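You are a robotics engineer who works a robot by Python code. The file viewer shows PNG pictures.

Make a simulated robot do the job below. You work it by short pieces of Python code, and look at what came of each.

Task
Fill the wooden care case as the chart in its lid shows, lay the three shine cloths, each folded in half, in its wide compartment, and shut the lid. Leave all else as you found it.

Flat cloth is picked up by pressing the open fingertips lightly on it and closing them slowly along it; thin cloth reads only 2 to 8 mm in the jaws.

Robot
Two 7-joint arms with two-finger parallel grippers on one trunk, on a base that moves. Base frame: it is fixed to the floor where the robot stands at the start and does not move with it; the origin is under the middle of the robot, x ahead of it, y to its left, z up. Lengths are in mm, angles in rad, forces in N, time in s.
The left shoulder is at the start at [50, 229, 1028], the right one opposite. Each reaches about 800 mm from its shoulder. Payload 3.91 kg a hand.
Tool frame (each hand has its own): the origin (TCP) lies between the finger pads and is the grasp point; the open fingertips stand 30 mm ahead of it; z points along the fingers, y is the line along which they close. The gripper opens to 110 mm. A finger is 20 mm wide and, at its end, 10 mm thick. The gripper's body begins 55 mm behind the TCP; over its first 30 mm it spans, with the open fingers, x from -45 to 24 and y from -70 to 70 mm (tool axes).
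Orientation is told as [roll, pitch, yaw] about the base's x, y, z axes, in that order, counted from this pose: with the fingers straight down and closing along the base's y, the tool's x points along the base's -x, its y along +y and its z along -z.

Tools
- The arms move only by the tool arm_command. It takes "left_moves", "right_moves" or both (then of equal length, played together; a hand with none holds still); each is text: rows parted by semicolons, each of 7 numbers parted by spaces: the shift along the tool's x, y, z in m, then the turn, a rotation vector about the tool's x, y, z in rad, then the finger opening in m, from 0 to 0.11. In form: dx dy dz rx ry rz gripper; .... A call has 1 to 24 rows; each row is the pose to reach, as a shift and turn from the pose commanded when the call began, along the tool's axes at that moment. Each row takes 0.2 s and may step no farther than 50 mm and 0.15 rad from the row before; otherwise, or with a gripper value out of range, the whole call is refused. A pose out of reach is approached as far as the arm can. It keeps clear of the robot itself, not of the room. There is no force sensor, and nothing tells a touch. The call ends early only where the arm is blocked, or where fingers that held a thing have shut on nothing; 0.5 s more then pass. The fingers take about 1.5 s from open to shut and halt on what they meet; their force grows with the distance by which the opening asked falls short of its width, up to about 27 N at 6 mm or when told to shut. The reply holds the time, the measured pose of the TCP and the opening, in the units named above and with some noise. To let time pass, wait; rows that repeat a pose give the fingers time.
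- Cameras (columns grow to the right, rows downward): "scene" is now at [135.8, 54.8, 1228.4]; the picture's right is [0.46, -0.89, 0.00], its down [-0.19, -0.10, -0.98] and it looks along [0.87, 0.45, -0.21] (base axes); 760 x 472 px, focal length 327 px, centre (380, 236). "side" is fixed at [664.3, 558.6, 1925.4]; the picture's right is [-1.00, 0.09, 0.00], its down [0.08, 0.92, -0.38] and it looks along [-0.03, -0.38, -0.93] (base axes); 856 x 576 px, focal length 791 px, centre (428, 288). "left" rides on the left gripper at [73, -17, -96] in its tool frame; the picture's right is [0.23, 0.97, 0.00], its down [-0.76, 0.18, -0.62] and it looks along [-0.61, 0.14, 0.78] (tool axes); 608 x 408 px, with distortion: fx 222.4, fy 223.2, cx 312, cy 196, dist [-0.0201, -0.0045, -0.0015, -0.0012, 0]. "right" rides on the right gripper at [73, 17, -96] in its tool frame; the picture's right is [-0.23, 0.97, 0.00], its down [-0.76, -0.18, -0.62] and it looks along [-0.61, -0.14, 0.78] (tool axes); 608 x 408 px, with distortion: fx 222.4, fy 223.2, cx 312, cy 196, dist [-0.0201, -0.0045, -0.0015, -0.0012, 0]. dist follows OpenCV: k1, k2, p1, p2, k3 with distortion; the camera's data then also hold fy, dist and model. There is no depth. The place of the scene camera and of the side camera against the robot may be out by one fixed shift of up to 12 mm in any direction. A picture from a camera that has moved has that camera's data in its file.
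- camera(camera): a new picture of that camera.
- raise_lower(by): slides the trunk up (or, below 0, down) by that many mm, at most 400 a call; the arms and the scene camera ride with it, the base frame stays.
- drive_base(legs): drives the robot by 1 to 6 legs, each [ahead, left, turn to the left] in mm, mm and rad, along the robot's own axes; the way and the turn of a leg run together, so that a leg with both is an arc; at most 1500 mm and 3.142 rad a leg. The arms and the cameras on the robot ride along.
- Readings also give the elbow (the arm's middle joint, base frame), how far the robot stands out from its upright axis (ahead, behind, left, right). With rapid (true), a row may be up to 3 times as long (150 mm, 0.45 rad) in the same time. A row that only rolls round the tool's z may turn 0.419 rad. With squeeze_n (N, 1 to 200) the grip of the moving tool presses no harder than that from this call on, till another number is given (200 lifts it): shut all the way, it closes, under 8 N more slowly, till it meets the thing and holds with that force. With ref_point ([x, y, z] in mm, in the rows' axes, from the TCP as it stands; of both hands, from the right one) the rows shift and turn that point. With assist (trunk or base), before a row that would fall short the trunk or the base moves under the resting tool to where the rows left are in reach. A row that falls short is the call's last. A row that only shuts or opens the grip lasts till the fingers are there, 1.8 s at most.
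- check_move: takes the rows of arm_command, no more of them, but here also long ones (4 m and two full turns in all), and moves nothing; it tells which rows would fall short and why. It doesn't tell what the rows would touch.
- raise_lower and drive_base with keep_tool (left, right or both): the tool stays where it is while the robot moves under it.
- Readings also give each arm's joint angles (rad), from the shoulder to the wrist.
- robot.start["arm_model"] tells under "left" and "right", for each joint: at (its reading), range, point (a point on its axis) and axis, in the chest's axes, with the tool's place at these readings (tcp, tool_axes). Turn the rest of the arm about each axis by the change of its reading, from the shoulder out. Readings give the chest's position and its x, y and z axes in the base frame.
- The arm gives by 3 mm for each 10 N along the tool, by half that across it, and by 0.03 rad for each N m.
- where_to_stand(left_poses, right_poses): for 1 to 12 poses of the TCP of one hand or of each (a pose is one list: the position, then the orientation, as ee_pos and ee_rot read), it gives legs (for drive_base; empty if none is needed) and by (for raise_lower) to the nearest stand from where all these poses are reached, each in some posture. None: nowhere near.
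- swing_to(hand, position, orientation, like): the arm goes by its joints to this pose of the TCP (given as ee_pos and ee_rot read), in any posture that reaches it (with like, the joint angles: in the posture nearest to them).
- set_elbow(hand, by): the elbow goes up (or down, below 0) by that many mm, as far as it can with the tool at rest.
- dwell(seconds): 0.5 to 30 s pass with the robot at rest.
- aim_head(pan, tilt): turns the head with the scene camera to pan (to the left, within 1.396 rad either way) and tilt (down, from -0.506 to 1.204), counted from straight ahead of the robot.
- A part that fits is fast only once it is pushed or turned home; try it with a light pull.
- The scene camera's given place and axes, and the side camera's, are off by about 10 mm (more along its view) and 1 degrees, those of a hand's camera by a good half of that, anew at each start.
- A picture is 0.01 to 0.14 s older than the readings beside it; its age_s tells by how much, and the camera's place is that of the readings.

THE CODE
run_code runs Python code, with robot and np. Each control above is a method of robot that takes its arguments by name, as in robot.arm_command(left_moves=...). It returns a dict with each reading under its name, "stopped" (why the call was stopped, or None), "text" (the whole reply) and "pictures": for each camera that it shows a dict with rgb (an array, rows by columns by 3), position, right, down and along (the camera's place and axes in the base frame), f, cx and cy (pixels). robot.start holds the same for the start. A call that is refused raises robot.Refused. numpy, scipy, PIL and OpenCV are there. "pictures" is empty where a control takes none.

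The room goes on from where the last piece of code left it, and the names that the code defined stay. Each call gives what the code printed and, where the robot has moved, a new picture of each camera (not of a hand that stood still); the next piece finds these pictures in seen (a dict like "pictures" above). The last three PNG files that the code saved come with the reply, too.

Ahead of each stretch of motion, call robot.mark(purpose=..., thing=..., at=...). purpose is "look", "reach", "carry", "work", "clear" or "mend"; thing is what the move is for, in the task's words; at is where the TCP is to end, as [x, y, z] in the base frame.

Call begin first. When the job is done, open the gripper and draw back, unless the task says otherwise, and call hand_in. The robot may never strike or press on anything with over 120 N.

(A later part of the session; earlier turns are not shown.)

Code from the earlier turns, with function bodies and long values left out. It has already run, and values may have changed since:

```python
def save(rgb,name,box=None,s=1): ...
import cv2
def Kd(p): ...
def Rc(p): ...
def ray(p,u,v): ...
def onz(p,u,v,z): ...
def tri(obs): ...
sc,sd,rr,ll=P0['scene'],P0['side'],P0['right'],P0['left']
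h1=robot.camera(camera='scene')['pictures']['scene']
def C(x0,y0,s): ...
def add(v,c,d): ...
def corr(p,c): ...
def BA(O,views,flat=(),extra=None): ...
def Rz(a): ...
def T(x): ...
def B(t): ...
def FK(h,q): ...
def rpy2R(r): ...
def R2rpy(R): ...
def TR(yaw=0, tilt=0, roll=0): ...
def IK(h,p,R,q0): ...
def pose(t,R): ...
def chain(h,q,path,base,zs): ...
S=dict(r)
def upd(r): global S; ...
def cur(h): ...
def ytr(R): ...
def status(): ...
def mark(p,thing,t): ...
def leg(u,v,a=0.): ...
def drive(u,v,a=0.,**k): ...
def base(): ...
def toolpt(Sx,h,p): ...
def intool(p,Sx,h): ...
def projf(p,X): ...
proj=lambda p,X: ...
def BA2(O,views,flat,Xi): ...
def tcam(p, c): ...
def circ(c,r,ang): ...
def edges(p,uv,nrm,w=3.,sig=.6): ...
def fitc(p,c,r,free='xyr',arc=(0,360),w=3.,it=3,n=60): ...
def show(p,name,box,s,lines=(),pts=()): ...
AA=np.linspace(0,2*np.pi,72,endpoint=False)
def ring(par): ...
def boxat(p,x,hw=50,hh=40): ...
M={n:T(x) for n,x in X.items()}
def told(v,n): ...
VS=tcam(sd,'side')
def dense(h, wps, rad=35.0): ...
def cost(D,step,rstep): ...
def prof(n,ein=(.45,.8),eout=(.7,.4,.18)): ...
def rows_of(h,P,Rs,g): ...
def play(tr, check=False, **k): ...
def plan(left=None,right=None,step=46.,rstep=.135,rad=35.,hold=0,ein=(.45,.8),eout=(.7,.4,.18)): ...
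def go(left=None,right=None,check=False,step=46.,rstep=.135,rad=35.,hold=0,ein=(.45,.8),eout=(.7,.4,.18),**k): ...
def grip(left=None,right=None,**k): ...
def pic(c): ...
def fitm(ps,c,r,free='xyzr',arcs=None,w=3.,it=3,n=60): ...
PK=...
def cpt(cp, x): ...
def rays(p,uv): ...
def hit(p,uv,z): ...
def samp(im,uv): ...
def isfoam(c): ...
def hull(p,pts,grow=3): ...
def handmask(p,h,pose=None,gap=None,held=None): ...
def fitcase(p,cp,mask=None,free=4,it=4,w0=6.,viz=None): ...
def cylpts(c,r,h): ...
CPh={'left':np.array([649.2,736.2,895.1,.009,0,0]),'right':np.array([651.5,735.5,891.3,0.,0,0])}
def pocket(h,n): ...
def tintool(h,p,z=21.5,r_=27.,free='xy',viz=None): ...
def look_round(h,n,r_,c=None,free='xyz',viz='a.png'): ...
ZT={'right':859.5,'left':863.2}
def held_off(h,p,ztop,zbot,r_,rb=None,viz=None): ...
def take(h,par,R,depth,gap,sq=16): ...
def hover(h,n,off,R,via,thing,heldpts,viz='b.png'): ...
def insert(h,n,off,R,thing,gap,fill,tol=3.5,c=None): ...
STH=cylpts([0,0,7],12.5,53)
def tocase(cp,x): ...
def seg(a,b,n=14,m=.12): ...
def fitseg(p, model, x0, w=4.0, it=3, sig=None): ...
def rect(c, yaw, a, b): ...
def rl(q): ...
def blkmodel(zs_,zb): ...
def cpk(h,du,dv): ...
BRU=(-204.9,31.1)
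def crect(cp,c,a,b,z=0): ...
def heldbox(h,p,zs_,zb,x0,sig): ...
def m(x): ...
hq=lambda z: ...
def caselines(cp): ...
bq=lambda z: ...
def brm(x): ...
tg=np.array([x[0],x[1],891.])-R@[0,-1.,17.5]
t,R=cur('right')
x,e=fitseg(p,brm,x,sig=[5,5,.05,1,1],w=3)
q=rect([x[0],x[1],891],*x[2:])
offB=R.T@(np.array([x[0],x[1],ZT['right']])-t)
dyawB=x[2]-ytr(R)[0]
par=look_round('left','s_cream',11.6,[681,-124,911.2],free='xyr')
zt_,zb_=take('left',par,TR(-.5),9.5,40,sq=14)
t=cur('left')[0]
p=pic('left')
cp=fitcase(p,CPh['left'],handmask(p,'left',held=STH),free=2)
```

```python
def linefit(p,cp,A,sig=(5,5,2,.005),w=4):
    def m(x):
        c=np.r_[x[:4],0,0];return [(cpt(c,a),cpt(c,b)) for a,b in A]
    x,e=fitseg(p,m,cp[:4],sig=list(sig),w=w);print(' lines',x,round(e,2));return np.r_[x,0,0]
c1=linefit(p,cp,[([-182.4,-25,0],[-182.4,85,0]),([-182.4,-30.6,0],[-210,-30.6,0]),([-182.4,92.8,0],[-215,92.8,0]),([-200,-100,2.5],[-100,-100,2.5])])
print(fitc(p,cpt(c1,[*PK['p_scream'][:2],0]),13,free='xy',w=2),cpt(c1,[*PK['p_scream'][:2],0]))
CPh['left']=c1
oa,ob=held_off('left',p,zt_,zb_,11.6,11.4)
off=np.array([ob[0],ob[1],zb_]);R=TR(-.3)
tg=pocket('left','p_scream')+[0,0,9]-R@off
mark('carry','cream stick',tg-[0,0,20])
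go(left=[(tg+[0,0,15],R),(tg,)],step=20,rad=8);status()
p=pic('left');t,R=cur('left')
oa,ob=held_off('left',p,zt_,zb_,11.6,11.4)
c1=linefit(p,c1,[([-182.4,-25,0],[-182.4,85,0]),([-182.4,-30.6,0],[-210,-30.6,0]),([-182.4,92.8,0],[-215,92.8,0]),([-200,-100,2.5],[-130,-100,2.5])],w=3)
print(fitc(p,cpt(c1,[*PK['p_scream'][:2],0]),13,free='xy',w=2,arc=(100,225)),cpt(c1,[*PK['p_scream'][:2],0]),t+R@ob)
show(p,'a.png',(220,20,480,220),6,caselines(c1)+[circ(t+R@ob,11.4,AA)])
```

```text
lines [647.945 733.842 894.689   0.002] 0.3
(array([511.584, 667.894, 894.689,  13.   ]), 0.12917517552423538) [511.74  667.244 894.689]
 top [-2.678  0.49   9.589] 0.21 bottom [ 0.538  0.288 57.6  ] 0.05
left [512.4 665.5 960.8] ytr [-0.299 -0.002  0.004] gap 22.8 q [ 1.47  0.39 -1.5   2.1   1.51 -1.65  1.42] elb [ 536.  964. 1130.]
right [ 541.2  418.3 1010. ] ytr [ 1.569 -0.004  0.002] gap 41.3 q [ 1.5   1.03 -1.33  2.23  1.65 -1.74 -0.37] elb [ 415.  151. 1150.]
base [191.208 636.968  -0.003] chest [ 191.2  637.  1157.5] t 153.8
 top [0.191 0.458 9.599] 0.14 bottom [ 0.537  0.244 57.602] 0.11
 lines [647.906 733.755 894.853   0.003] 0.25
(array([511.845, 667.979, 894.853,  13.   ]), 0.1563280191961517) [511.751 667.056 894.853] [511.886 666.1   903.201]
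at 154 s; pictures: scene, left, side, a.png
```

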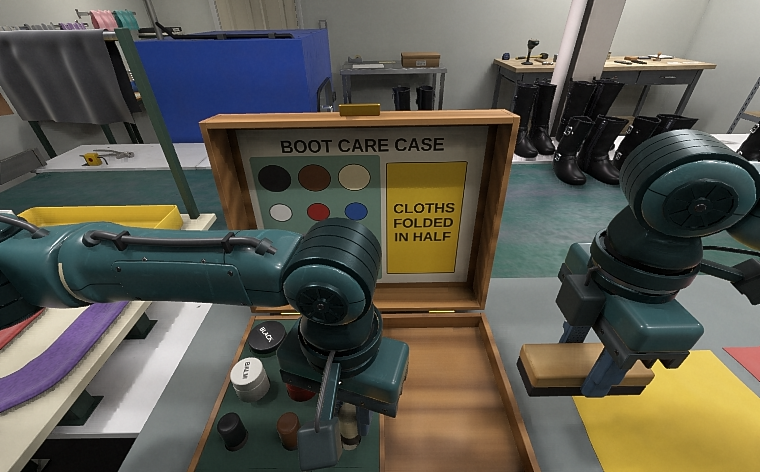

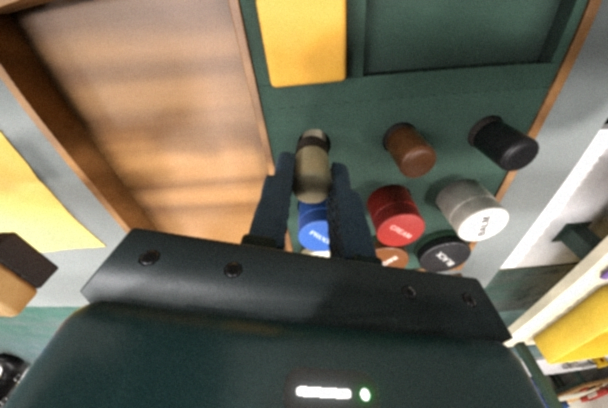

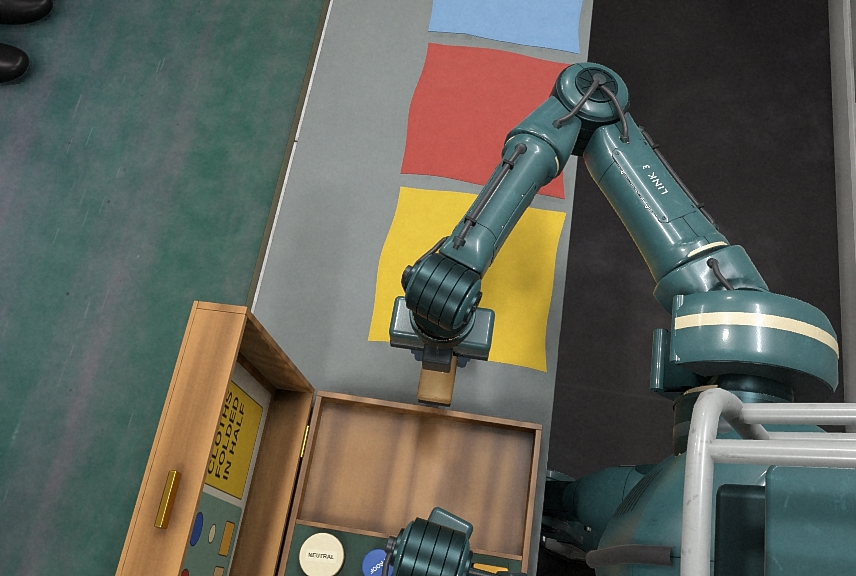

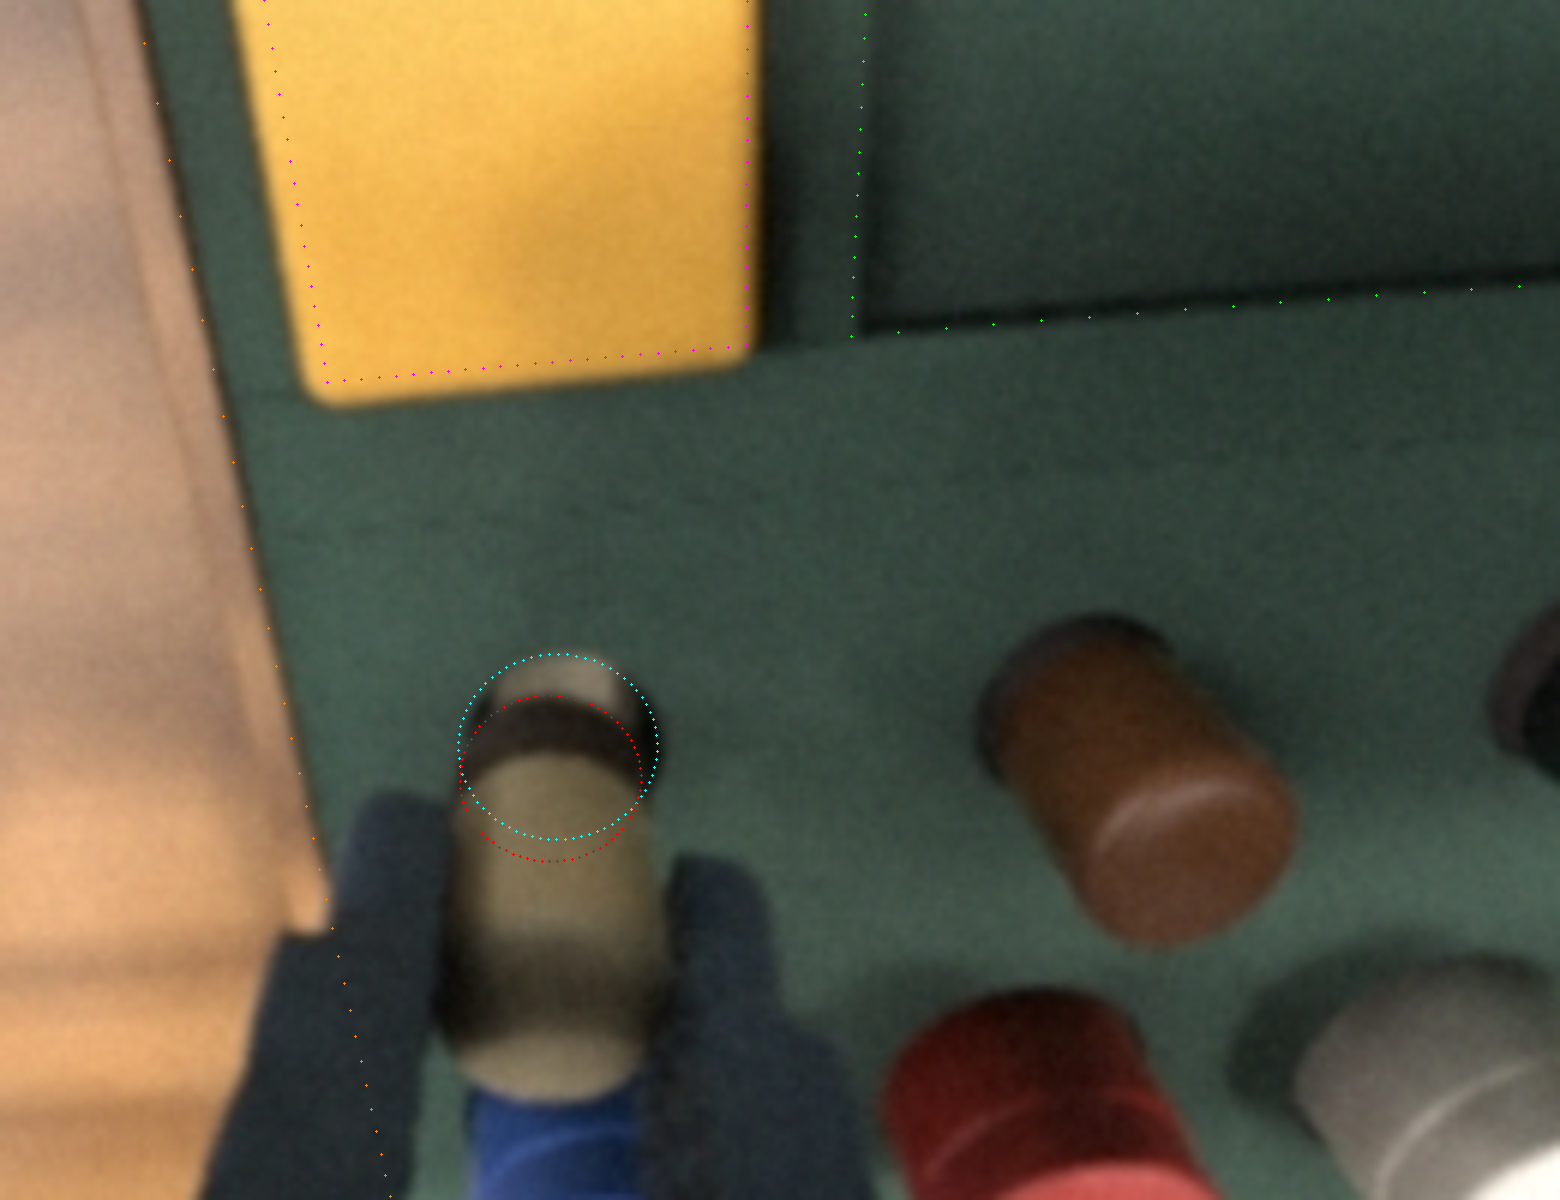

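```python
off=np.array([.45,.3,zb_])
if insert('left','p_scream',off,TR(-.3),'cream stick',32,(12.5,40),c=np.array([511.8,667.9,894.85])):
    t=cur('left')[0]
    go(left=[(t+[0,0,68],),([540,1040,1015],TR(0))])
    offB=np.array([.8,-1.9,49.1]);RB=TR(np.pi/2)
    tg=cpk('right',*BRU)+[0,-1,9]-RB@offB
    W=[([470,690,1003],RB),(tg+[0,0,45],),(tg,)]
    go(right=W,check=True)
    mark('carry','brush',tg-[0,0,20])
    go(right=W,rad=25);status()
    p=pic('right');t,R=cur('right')
    show(p,'a.png',(130,0,450,280),5,caselines(CPh['right'])+[rl(t+rect([.6,-1.9,49.1],0,120,39)@R.T)])
```

```text
insert err [-0.043  0.178  0.55 ]
every row is in reach
left [ 539.9 1039.8 1015.8] ytr [-0.004 -0.003  0.   ] gap 31.7 q [ 1.43  1.53 -1.26  2.06  1.65 -1.73  0.54] elb [ 277. 1174. 1157.]
right [443.9 767.7 950. ] ytr [ 1.569  0.004 -0.   ] gap 41.3 q [ 1.49 -0.18 -1.57  1.79  1.49 -1.6   0.4 ] elb [ 541.  483. 1131.]
base [191.279 637.091  -0.003] chest [ 191.3  637.1 1155.3] t 161.1
at 161 s; pictures: scene, right, left, side, a.png
```

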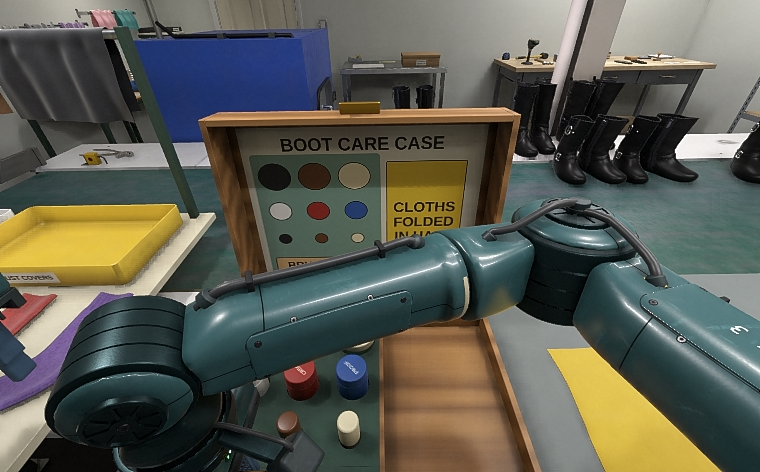

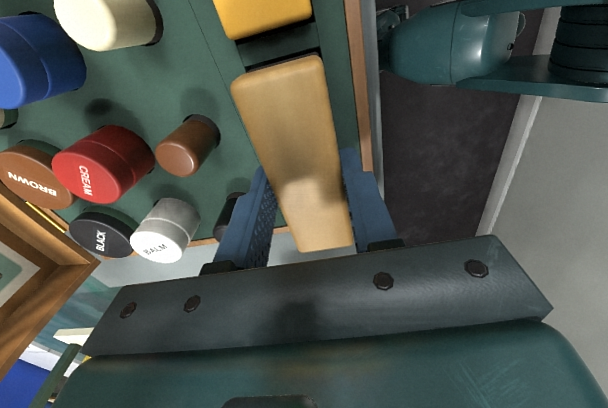

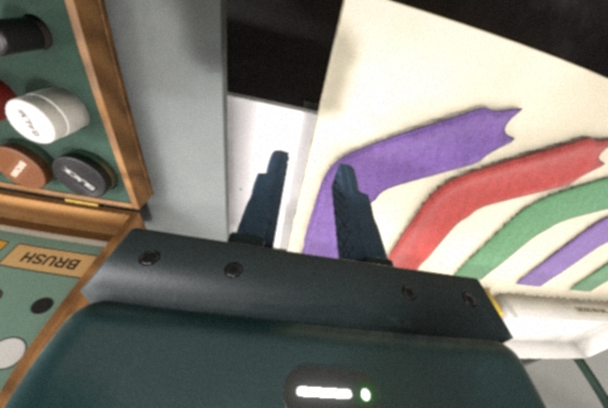

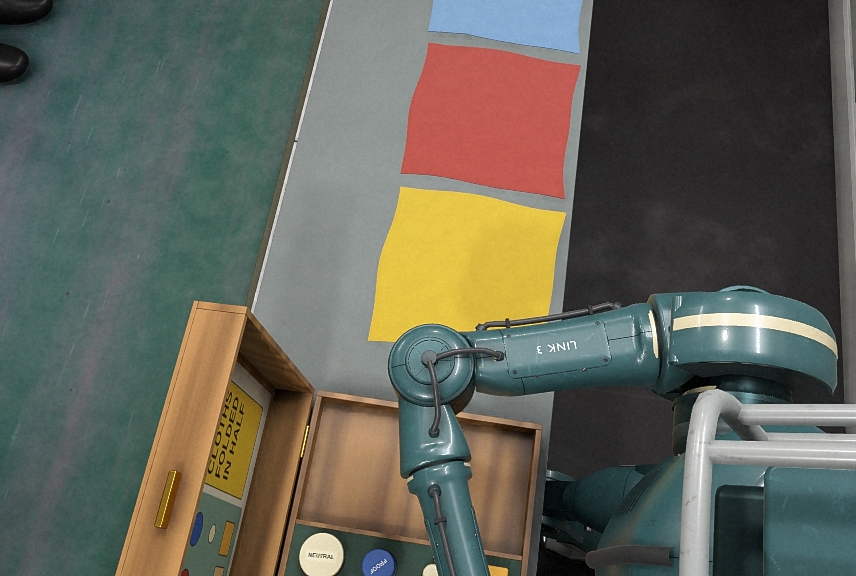

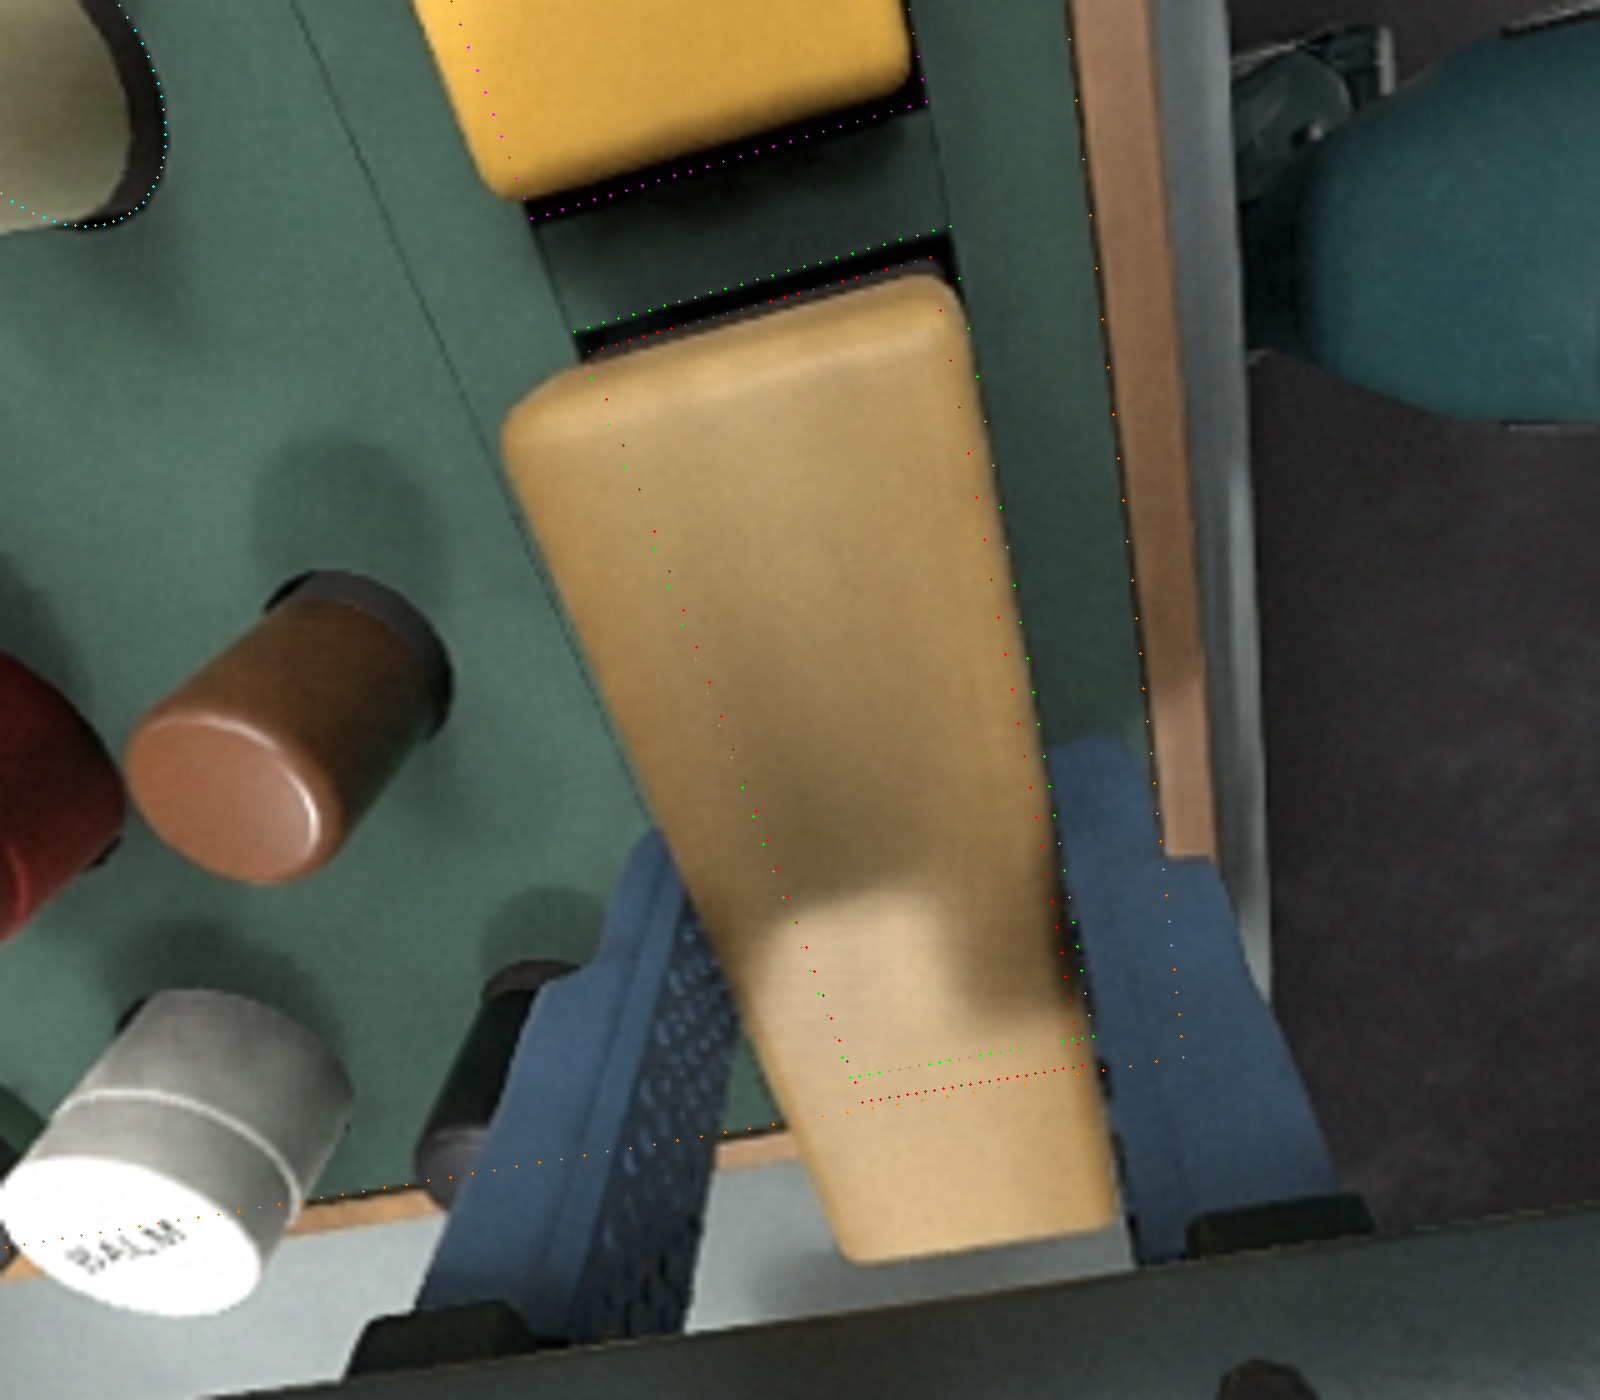

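```python
c2=linefit(p,CPh['right'],[([-182.4,-30.6,0],[-227.4,-30.6,0]),([-242.5,-60,2.5],[-242.5,30,2.5]),([-180,99.2,2.5],[-165,99.2,2.5]),([-118,99.2,2.5],[-98,99.2,2.5])],sig=(5,5,1,.005),w=2.5)
print(CPh['right'])
def m(x):
    q=t+rect([0,x[0],15.],x[1],120,x[2])@R.T
    return [(q[0],q[1]),(q[2],q[3])]
print(fitseg(p,m,[-1.9,0,42],w=3))
# end edge of the bristles and of the pocket, by the profile along the middle line
xs=np.arange(55,68,.5);P_=t+np.c_[xs,np.full(len(xs),-1.9),np.full(len(xs),49.1)]@R.T
vals=np.mean([samp(p['rgb'].astype(float),projf(p,P_+R@[0,dy,0])) for dy in range(-12,13,2)],0)
for a,b,c in zip(xs,vals,hit(p,projf(p,P_),892.1)): print(a,b.round(),c[1].round(1))
print(t)
```

```text
lines [650.555 736.291 894.665  -0.001] 0.13
[650.988 736.231 892.1    -0.001   0.      0.   ]
(array([-1.354,  0.   , 41.977]), 0.25731972838496164)
55.0 [204. 169. 114.] 714.1
55.5 [202. 166. 110.] 713.6
56.0 [198. 162. 106.] 713.0
56.5 [194. 158. 101.] 712.5
57.0 [182. 147.  93.] 712.0
57.5 [170. 135.  84.] 711.5
58.0 [162. 129.  81.] 710.9
58.5 [160. 128.  84.] 710.4
59.0 [152. 125.  89.] 709.9
59.5 [98. 81. 59.] 709.3
60.0 [54. 46. 36.] 708.8
60.5 [40. 38. 35.] 708.3
61.0 [5. 4. 3.] 707.7
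61.5 [1. 2. 1.] 707.2
62.0 [2. 4. 3.] 706.7
62.5 [14. 19. 17.] 706.1
63.0 [36. 44. 41.] 705.6
63.5 [37. 47. 43.] 705.1
64.0 [36. 46. 42.] 704.6
64.5 [36. 46. 42.] 704.0
65.0 [35. 45. 41.] 703.5
65.5 [35. 44. 40.] 703.0
66.0 [35. 44. 40.] 702.4
66.5 [34. 44. 39.] 701.9
67.0 [33. 42. 38.] 701.4
67.5 [32. 41. 36.] 700.8
[443.923 767.674 950.   ]
at 161 s; pictures: none, as the robot has not moved
```

```python
ok=insert('right','brush',np.array([0,0,49.1]),RB,'brush',49,None,c=np.array([444.4,768.3,892.3]));print(ok);status()
p=pic('right');t,R=cur('right')
show(p,'a.png',(130,0,450,280),5,caselines(CPh['right'])+[rl(crect(CPh['right'],BRU,42,120,21.5))])
```

```text
insert err [ 0.296 -0.422  1.4  ]
True
left [ 539.9 1039.8 1015.8] ytr [-0.002 -0.003  0.   ] gap 31.7 q [ 1.43  1.53 -1.26  2.06  1.65 -1.73  0.54] elb [ 277. 1174. 1157.]
right [444.3 767.9 930.1] ytr [ 1.569 -0.002  0.002] gap 49.4 q [ 1.46 -0.18 -1.61  1.78  1.46 -1.58  0.39] elb [ 540.  483. 1121.]
base [191.208 636.968  -0.003] chest [ 191.2  637.  1155.2] t 162.7
at 163 s; pictures: scene, right, side, a.png
```

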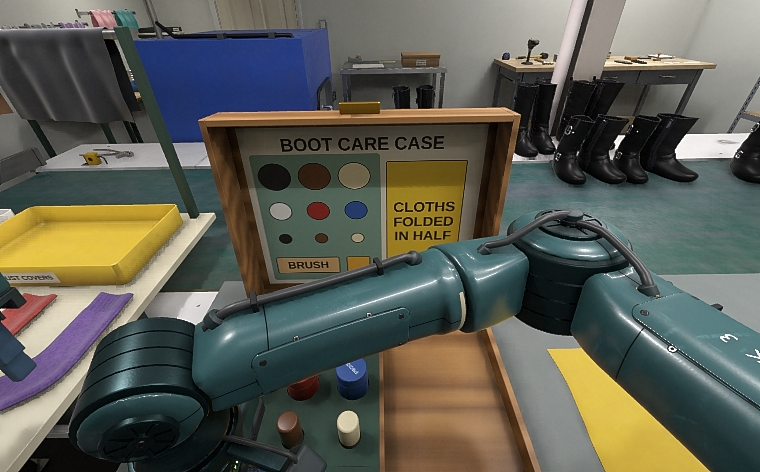

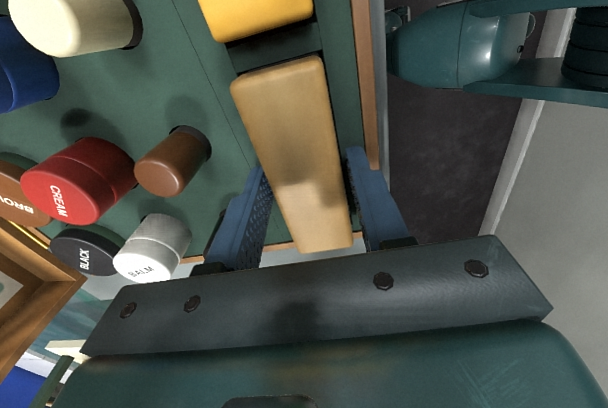

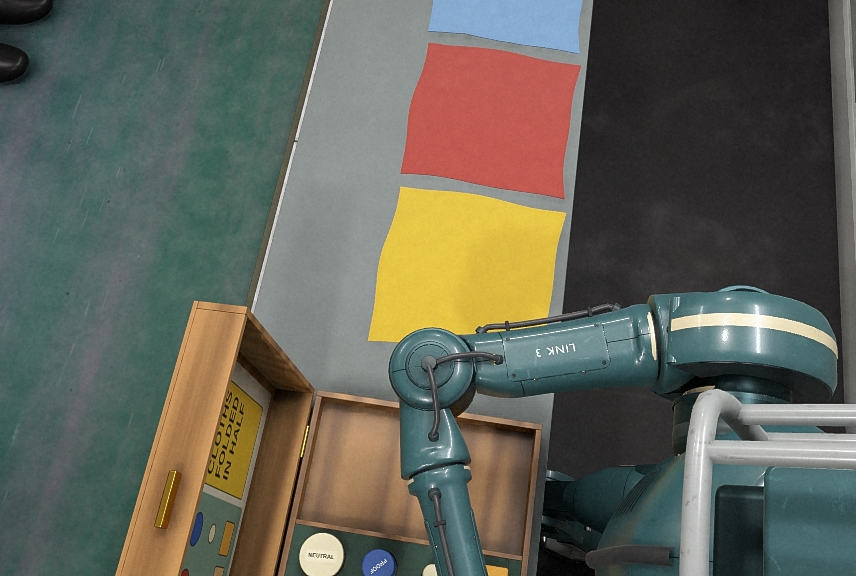

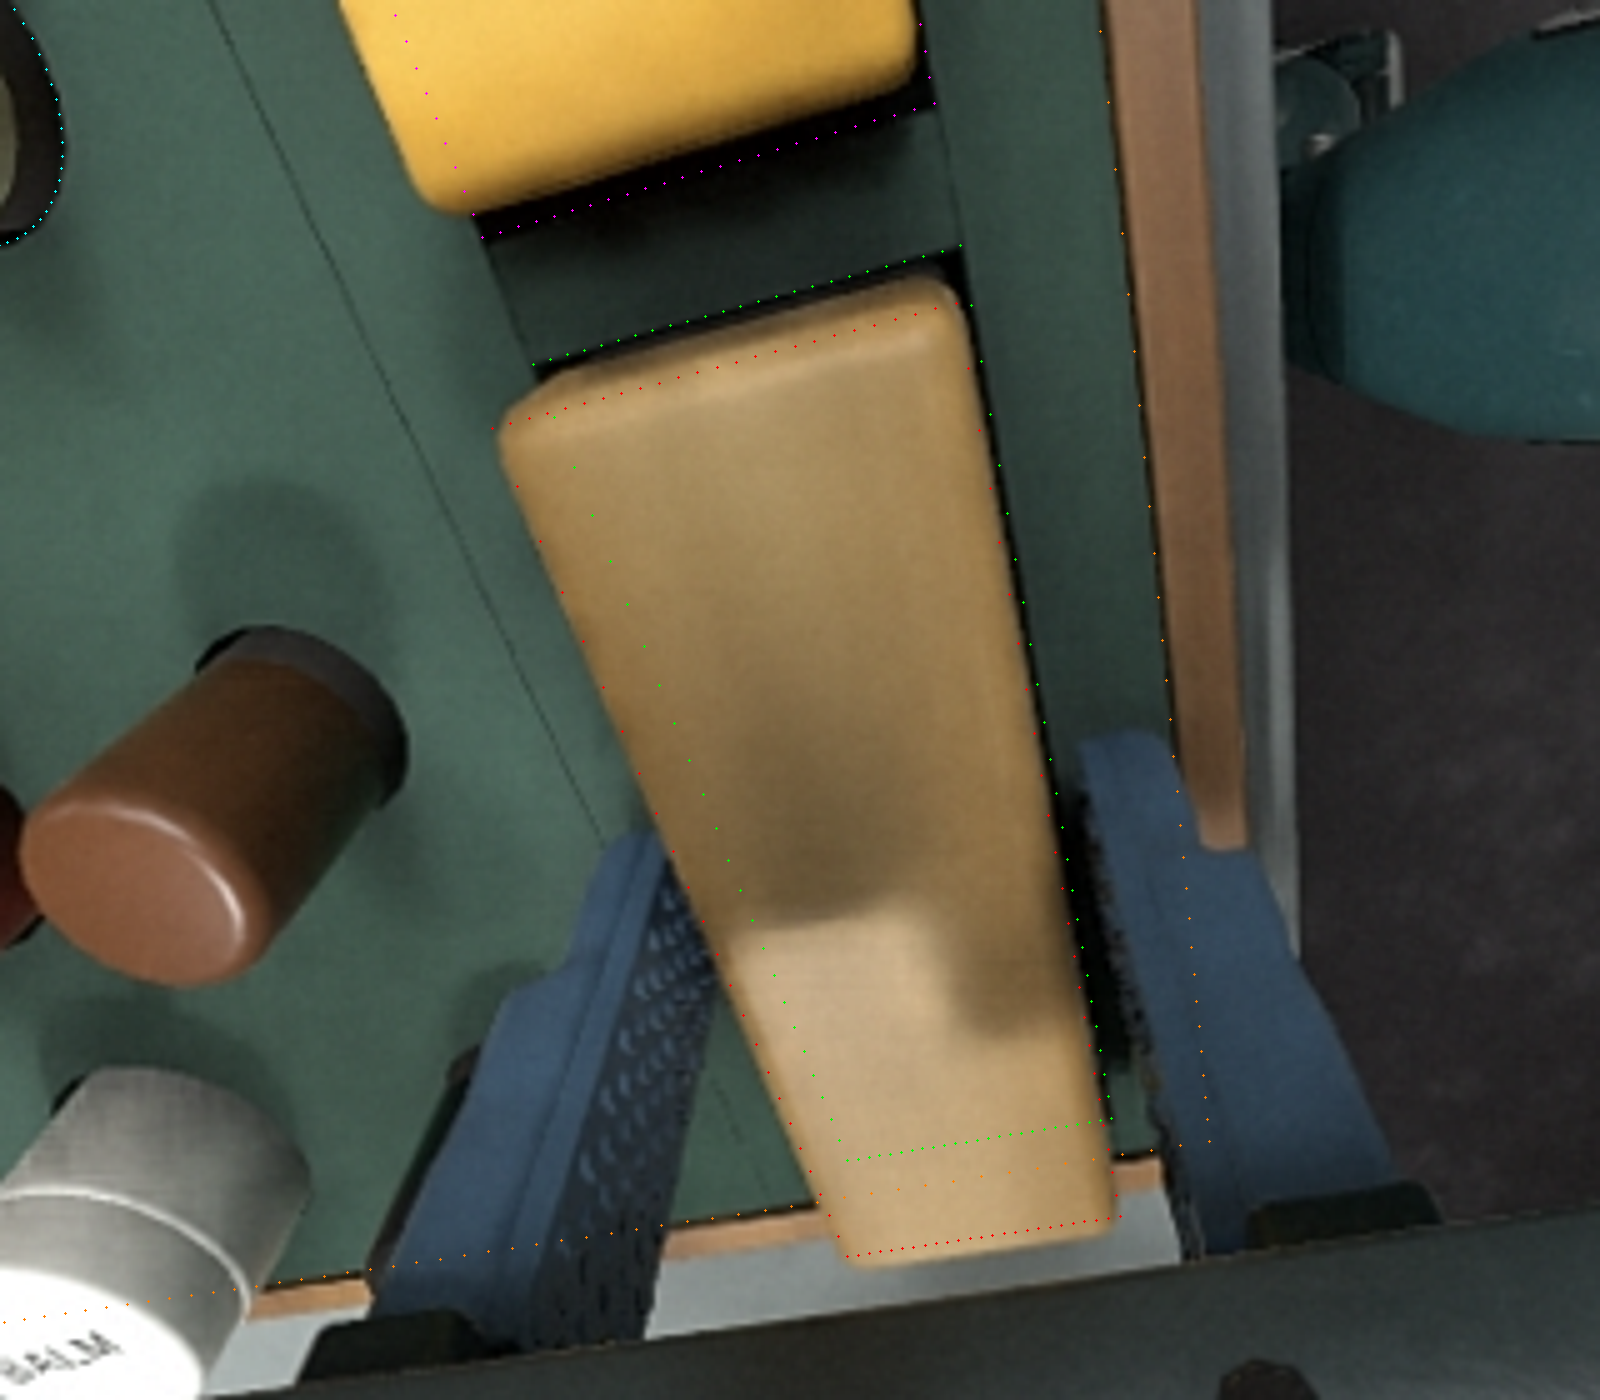

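```python
def cmask(p,col):
    hsv=cv2.cvtColor(p['rgb'].astype(np.uint8),cv2.COLOR_RGB2HSV).astype(int);H,Sa,Va=hsv[...,0],hsv[...,1],hsv[...,2]
    m={'Y':(H>=21)&(H<=33)&(Sa>90)&(Va>90),'R':((H<=5)|(H>=174))&(Sa>85)&(Va>70),'B':(H>=98)&(H<=112)&(Sa>50)&(Va>115)}[col]
    n,lab,stt,_=cv2.connectedComponentsWithStats(m.astype(np.uint8));return lab,stt
def outline(p,col,z,at):
    lab,stt=cmask(p,col);u,v=projf(p,np.array([at[0],at[1],z]))[0];k=lab[int(v),int(u)]
    c=max(cv2.findContours((lab==k).astype(np.uint8),cv2.RETR_EXTERNAL,cv2.CHAIN_APPROX_NONE)[0],key=len)[:,0]+.5
    return hit(p,c,z)
def widths(o,us):
    for u in us:
        s_=o[abs(o[:,0]-u)<2.5,1]
        if len(s_): print('  u',u,'v %.1f %.1f mid %.1f w %.1f'%(s_.min(),s_.max(),(s_.min()+s_.max())/2,np.ptp(s_)))
for col,at in(('Y',(525,255)),('R',(525,-18))):
    o=outline(VS,col,862.3,at);print(col);widths(o,[405,420,435,460,490,525,560,590,615,635,646])
    s_=o[abs(o[:,1]-at[1])<3,0];print(' u at mid',s_.min(),s_.max())
hb=tcam(h1,'scene');o=outline(hb,'B',862.3,(525,-290));widths(o,[410,420,435,460,490,525,560,590,615,635,646])
c3=C(100,280,3)
print(hit(VS,[c3(667,349),c3(1307,448),c3(1266,828),c3(591,716)],895))
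print(hit(VS,[c3(668,366),c3(1300,460)],868))
save(sd['rgb'],'a.png',(350,170,580,390),6)
```

```text
Y
  u 405 v 132.8 382.9 mid 257.9 w 250.1
  u 420 v 132.0 381.3 mid 256.6 w 249.3
  u 435 v 132.4 380.4 mid 256.4 w 247.9
  u 460 v 131.2 380.3 mid 255.7 w 249.1
  u 490 v 127.4 379.1 mid 253.3 w 251.7
  u 525 v 122.7 378.5 mid 250.6 w 255.8
  u 560 v 122.8 375.3 mid 249.1 w 252.5
  u 590 v 124.6 373.2 mid 248.9 w 248.6
  u 615 v 126.3 373.8 mid 250.0 w 247.6
  u 635 v 127.6 375.7 mid 251.7 w 248.1
  u 646 v 126.4 377.0 mid 251.7 w 250.7
 u at mid 404.5980981211809 658.9348537992634
R
  u 405 v -139.2 109.1 mid -15.1 w 248.4
  u 420 v -138.7 108.1 mid -15.3 w 246.8
  u 435 v -139.9 107.0 mid -16.4 w 246.9
  u 460 v -140.6 106.9 mid -16.8 w 247.5
  u 490 v -145.5 106.8 mid -19.3 w 252.2
  u 525 v -148.6 105.4 mid -21.6 w 254.0
  u 560 v -149.3 102.2 mid -23.5 w 251.5
  u 590 v -148.5 100.1 mid -24.2 w 248.6
  u 615 v -146.4 100.5 mid -23.0 w 246.9
  u 635 v -145.9 101.9 mid -22.0 w 247.7
  u 646 v -146.1 103.5 mid -21.3 w 249.6
 u at mid 406.0205870117509 659.6141320994061
  u 410 v -414.8 -165.1 mid -290.0 w 249.7
  u 420 v -415.9 -166.1 mid -291.0 w 249.8
  u 435 v -415.3 -167.4 mid -291.3 w 247.9
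  u 460 v -417.7 -167.6 mid -292.7 w 250.1
  u 490 v -420.4 -168.0 mid -294.2 w 252.3
  u 525 v -423.7 -169.3 mid -296.5 w 254.4
  u 560 v -424.7 -172.2 mid -298.4 w 252.5
  u 590 v -421.1 -175.8 mid -298.4 w 245.3
  u 615 v -418.6 -174.2 mid -296.4 w 244.4
  u 635 v -418.7 -172.2 mid -295.5 w 246.5
  u 646 v -414.0 -171.7 mid -292.8 w 242.3
[[693.005 473.063 895.   ]
 [409.229 472.018 895.   ]
 [408.622 630.467 895.   ]
 [691.481 631.34  895.   ]]
[[695.83  474.493 868.   ]
 [409.156 471.634 868.   ]]
at 163 s; pictures: a.png
```

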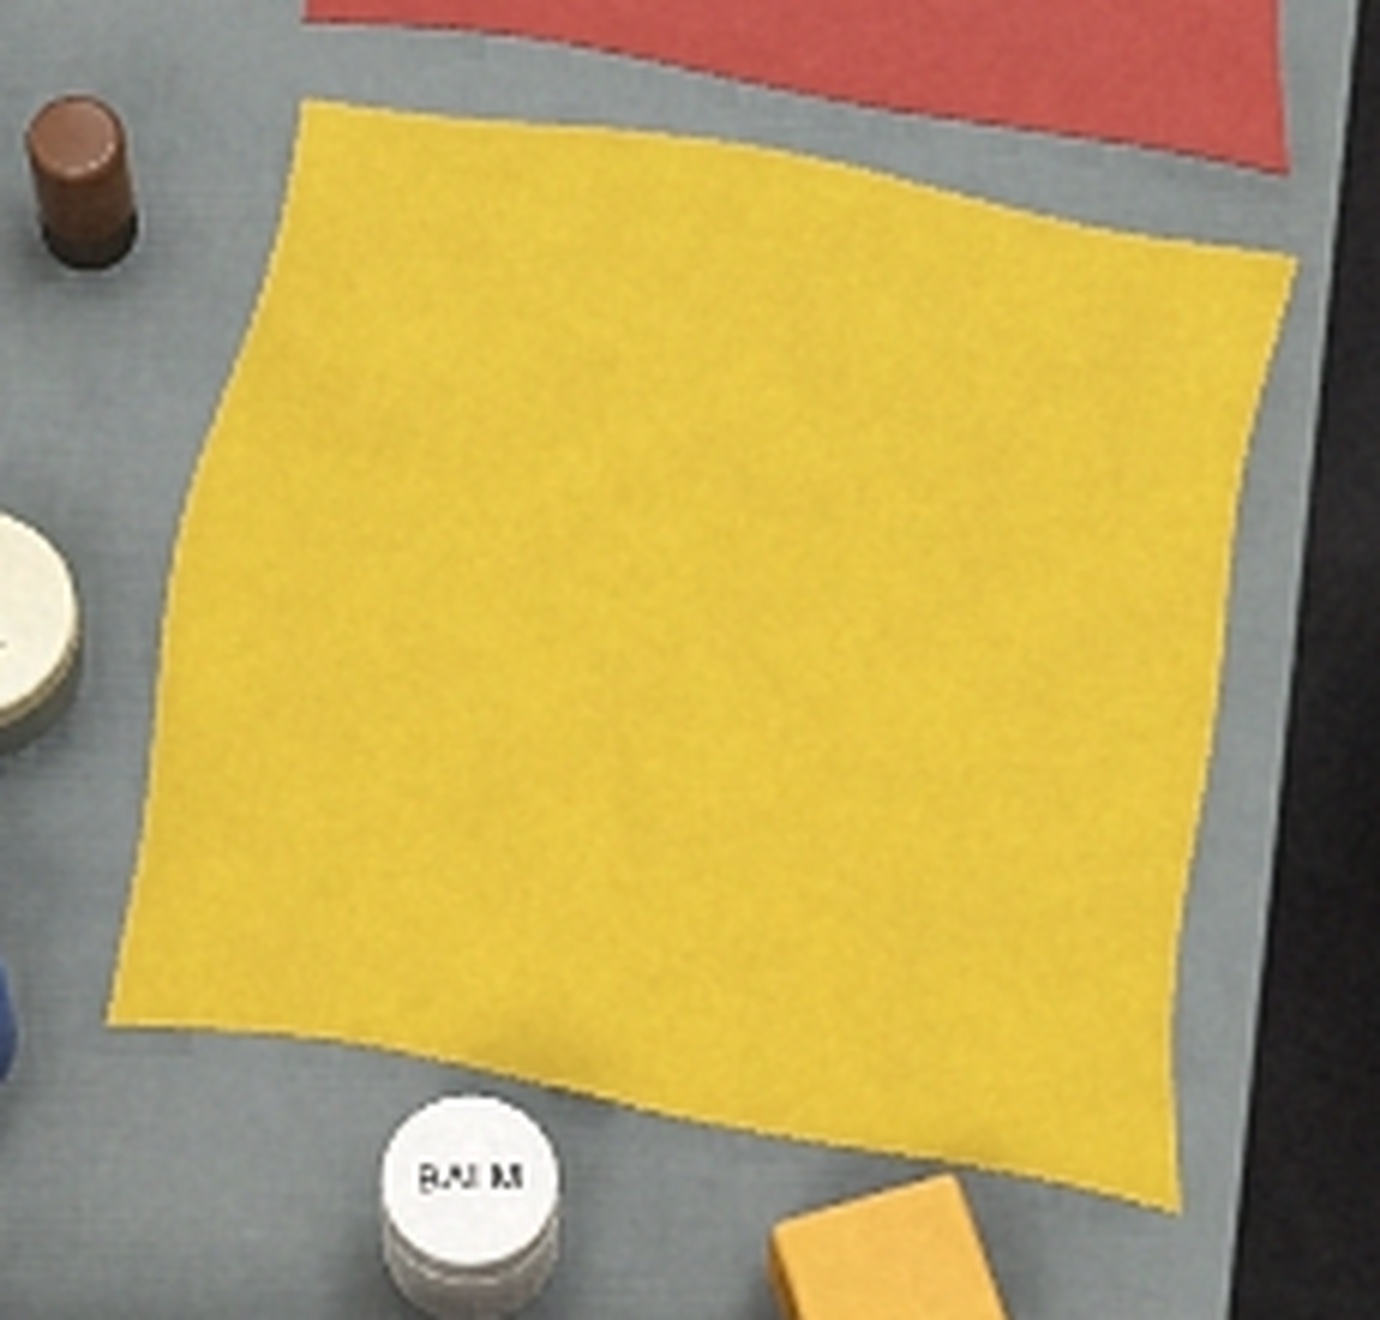

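```python
def segd(a,b,c,d):
    s=np.linspace(0,1,30)[:,None];A=a+(b-a)*s;Bq=c+(d-c)*s;return np.linalg.norm(A[:,None]-Bq[None],axis=-1).min()
def both(bs,zs,seq):
    q={h:np.array(S[h+'_joint angles']) for h in('left','right')}
    q['left']=np.array([1.4,.4,-1.4,1.5,1.5,-1.65,.9]);q['right']=np.array([1.4,.4,-1.4,2.,1.5,-1.65,1.5])
    for name,pl,pr,R in seq:
        J={}
        for h,pp in(('left',pl),('right',pr)):
            q[h],e=IK(h,np.array(pp,float)-[bs[0],bs[1],zs],R,q[h]);a,b,pts=FK(h,q[h]);J[h]=(pts[1],pts[3],pts[5],a)
            print(name,h,q[h].round(2),round(e,1),(pts[3]+[bs[0],bs[1],zs]).round())
        print('   min dist',round(min(segd(J['left'][i],J['left'][i+1],J['right'][j],J['right'][j+1]) for i in range(3) for j in range(3))))
print(TR(0,0,.5)[:,2])
for bs in((150,410),):
    both(bs,1157,[('pick',[627,251,893],[437,256,890],TR()),('lift',[627,251,1040],[437,256,1040],TR()),('over',[649,618,1030],[459,618,1030],TR()),('down',[649,618,1005],[459,618,1005],TR()),('lay',[649,497,905],[459,497,905],TR(0,0,.5))])
```

```text
[ 0.     0.479 -0.878]
pick left [ 1.37 -0.36 -1.52  0.76  1.36 -1.52  1.12] 0.0 [ 478.  511. 1103.]
pick right [ 1.24  0.87 -1.55  2.39  1.25 -1.57  1.52] 0.0 [ 404.  -43. 1087.]
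   min dist 163
lift left [ 1.64 -0.37 -1.36  0.76  1.47 -1.75  1.12] 0.0 [ 481.  509. 1180.]
lift right [ 1.58  0.84 -1.27  2.4   1.81 -1.78  1.58] 0.0 [ 421.  -37. 1164.]
   min dist 163
over left [ 1.51  0.72 -1.29  1.6   1.53 -1.81  0.87] 0.0 [ 446.  828. 1149.]
over right [ 1.81 -0.37 -1.57  1.31  1.81 -1.54  1.68] 4.6 [ 474.  312. 1223.]
   min dist 140
down left [ 1.47  0.73 -1.31  1.61  1.5  -1.77  0.87] 0.0 [ 444.  830. 1138.]
down right [ 1.72 -0.37 -1.57  1.33  1.71 -1.54  1.7 ] 4.8 [ 479.  312. 1198.]
   min dist 140
lay left [ 1.42  0.16 -1.62  1.28  1.23 -1.91  1.11] 0.0 [ 506.  667. 1109.]
lay right [ 1.36  0.3  -1.67  2.04  1.22 -1.03  1.79] 0.0 [ 495.  108. 1092.]
   min dist 164
at 163 s; pictures: none, as the robot has not moved
```

```python
t=cur('right')[0]
mark('clear','brush',[500,520,1010])
go(right=[(t+[0,0,70],),([490,620,1010],TR(.6),46),([510,520,1005],TR(0),46)],left=[([560,980,1015],),([600,860,1010],None,46),([620,790,1005],TR(0),46)])
mark('reach','yellow cloth',[437,256,892])
drive(150,280);status()
Lw=[([627,270,975],TR(0),46),([627,251,945],)];Rw=[([440,240,975],TR(0),46),([437,255,942],)]
go(Lw,Rw,check=True)
go(Lw,Rw);status()
```

```text
left [ 578.6  434.6 1004.7] ytr [0.003 0.004 0.002] gap 45.8 q [ 1.51  0.72 -1.38  1.9   1.57 -1.73  1.18] elb [ 444.  700. 1147.]
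right [ 469.8  165.  1005.9] ytr [ 0.01  -0.002 -0.005] gap 46.3 q [ 1.54  0.69 -1.4   2.26  1.65 -1.71  1.56] elb [ 450. -131. 1155.]
base [149.549 280.232  -0.   ] chest [ 149.5  280.2 1159.1] t 170.1
every row is in reach
left [626.3 250.4 945.5] ytr [0.003 0.001 0.   ] gap 45.8 q [ 1.45  0.12 -1.48  1.36  1.44 -1.62  1.23] elb [ 508.  526. 1123.]
right [437.2 254.8 941.3] ytr [ 0.001 -0.004 -0.   ] gap 46.3 q [ 1.43  0.36 -1.55  2.19  1.45 -1.62  1.82] elb [ 494.  -40. 1118.]
base [149.265 279.743  -0.   ] chest [ 149.3  279.7 1158.2] t 172.0
at 172 s; pictures: scene, right, left, side
```

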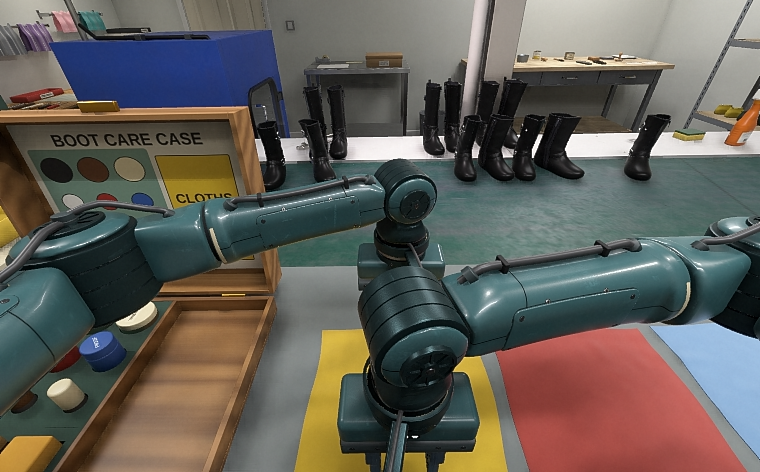

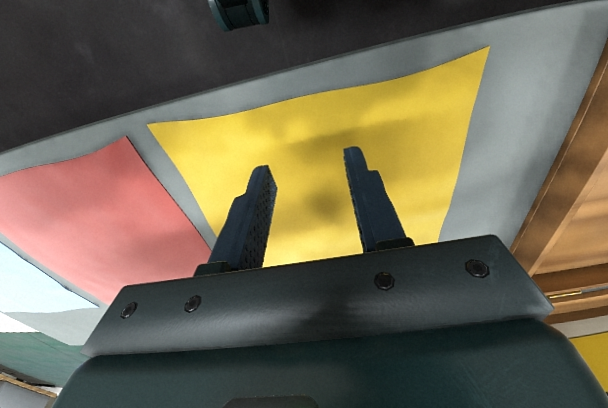

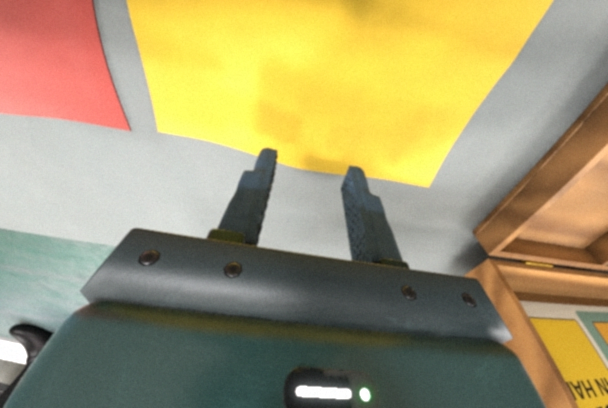

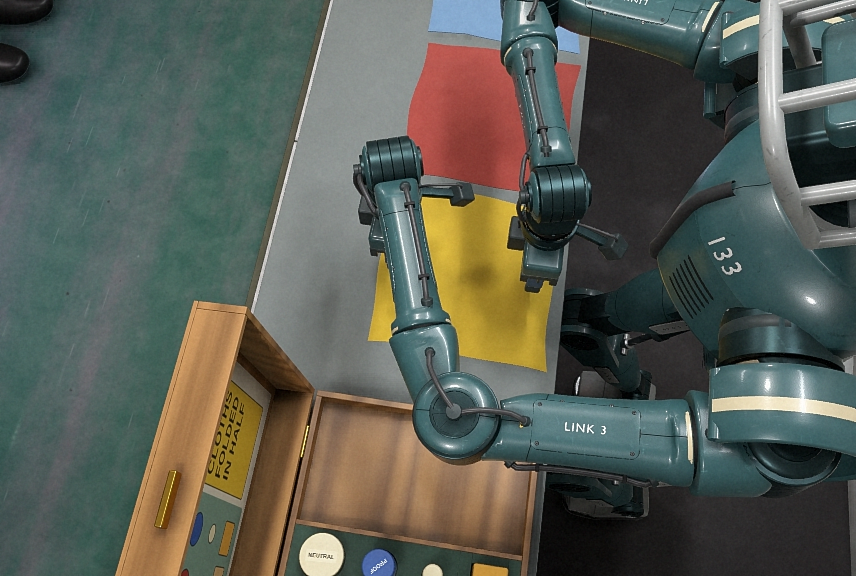

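```python
def corners(h,p,col,at,names):
    lab,stt=cmask(p,col);z=ZT[h]+1
    c=np.array([M[n] for n in names]);uv=projf(p,np.c_[c[:,:2],[z,z]])
    u,v=projf(p,np.array([at[0],at[1],z]))[0];k=lab[int(v),int(u)]
    cn=max(cv2.findContours((lab==k).astype(np.uint8),cv2.RETR_EXTERNAL,cv2.CHAIN_APPROX_NONE)[0],key=len)[:,0]+.5
    o=hit(p,cn,z);out=[]
    for n,cc in zip(names,c):
        d=np.array([1 if n[1]=='f' else -1,1 if n[2]=='l' else -1]);m=np.linalg.norm(o[:,:2]-cc[:2],axis=1)<20
        q=o[m][(o[m][:,:2]@d).argmax()];out.append(q+np.r_[d*.5,0])
    out=np.array(out);k=np.linalg.norm(c[0,:2]-c[1,:2])/np.linalg.norm(out[0,:2]-out[1,:2])
    o2=p['position']+(out-p['position'])*k
    print(h,'corners',out.round(1).tolist(),'mid',out.mean(0).round(1),'scaled',o2.mean(0).round(1),'model',c.mean(0).round(1));return o
pl=pic('left');pr=pic('right')
o=corners('left',pl,'Y',(590,255),['Yfl','Yfr']);widths(o,[615,627])
o=corners('right',pr,'Y',(425,255),['Ynl','Ynr']);widths(o,[420,437])
print((pl['position']-cur('left')[0])@cur('left')[1],(pr['position']-cur('right')[0])@cur('right')[1])
```

```text
left corners [[649.8, 374.5, 864.2], [649.4, 125.5, 864.2]] mid [649.6 250.  864.2] scaled [650.1 250.1 863.4] model [651.5 252.1 862.3]
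  u 615 v 124.1 371.6 mid 247.8 w 247.5
  u 627 v 124.6 372.4 mid 248.5 w 247.8
right corners [[402.2, 385.0, 860.5], [398.6, 130.1, 860.5]] mid [400.4 257.5 860.5] scaled [399.7 257.8 863.5] model [398.3 258.1 862.6]
  u 420 v 130.8 383.3 mid 257.0 w 252.4
  u 437 v 131.2 382.0 mid 256.6 w 250.8
[ 75.672 -16.189 -95.449] [ 73.842  19.928 -90.284]
at 172 s; pictures: none, as the robot has not moved
```

```python
mark('reach','yellow cloth',[438.5,258.3,891])
tl=np.array([625.5,248.8,892.]);tr_=np.array([438.5,258.3,890.5])
go([(tl+[0,0,20],TR(0),46),(tl,)],[(tr_+[0,0,20],TR(0),46),(tr_,)],step=16,rad=8);status()
print(cur('left')[0]-tl,cur('right')[0]-tr_)
```

```text
left off by [-0.3  0.2  5.3]
right off by [-0.6 -0.1  4.1]
left [625.2 249.  897.3] ytr [-0.006  0.003 -0.005] gap 45.4 q [ 1.36  0.12 -1.52  1.34  1.36 -1.55  1.21] elb [ 503.  525. 1097.]
right [437.9 258.2 894.6] ytr [0.003 0.009 0.001] gap 46.3 q [ 1.35  0.36 -1.64  2.15  1.31 -1.56  1.8 ] elb [ 489.  -39. 1092.]
base [148.099 279.849  -0.   ] chest [ 148.1  279.8 1159. ] t 173.4
[-0.327  0.151  5.3  ] [-0.58  -0.121  4.1  ]
at 173 s; pictures: scene, right, left, side
```

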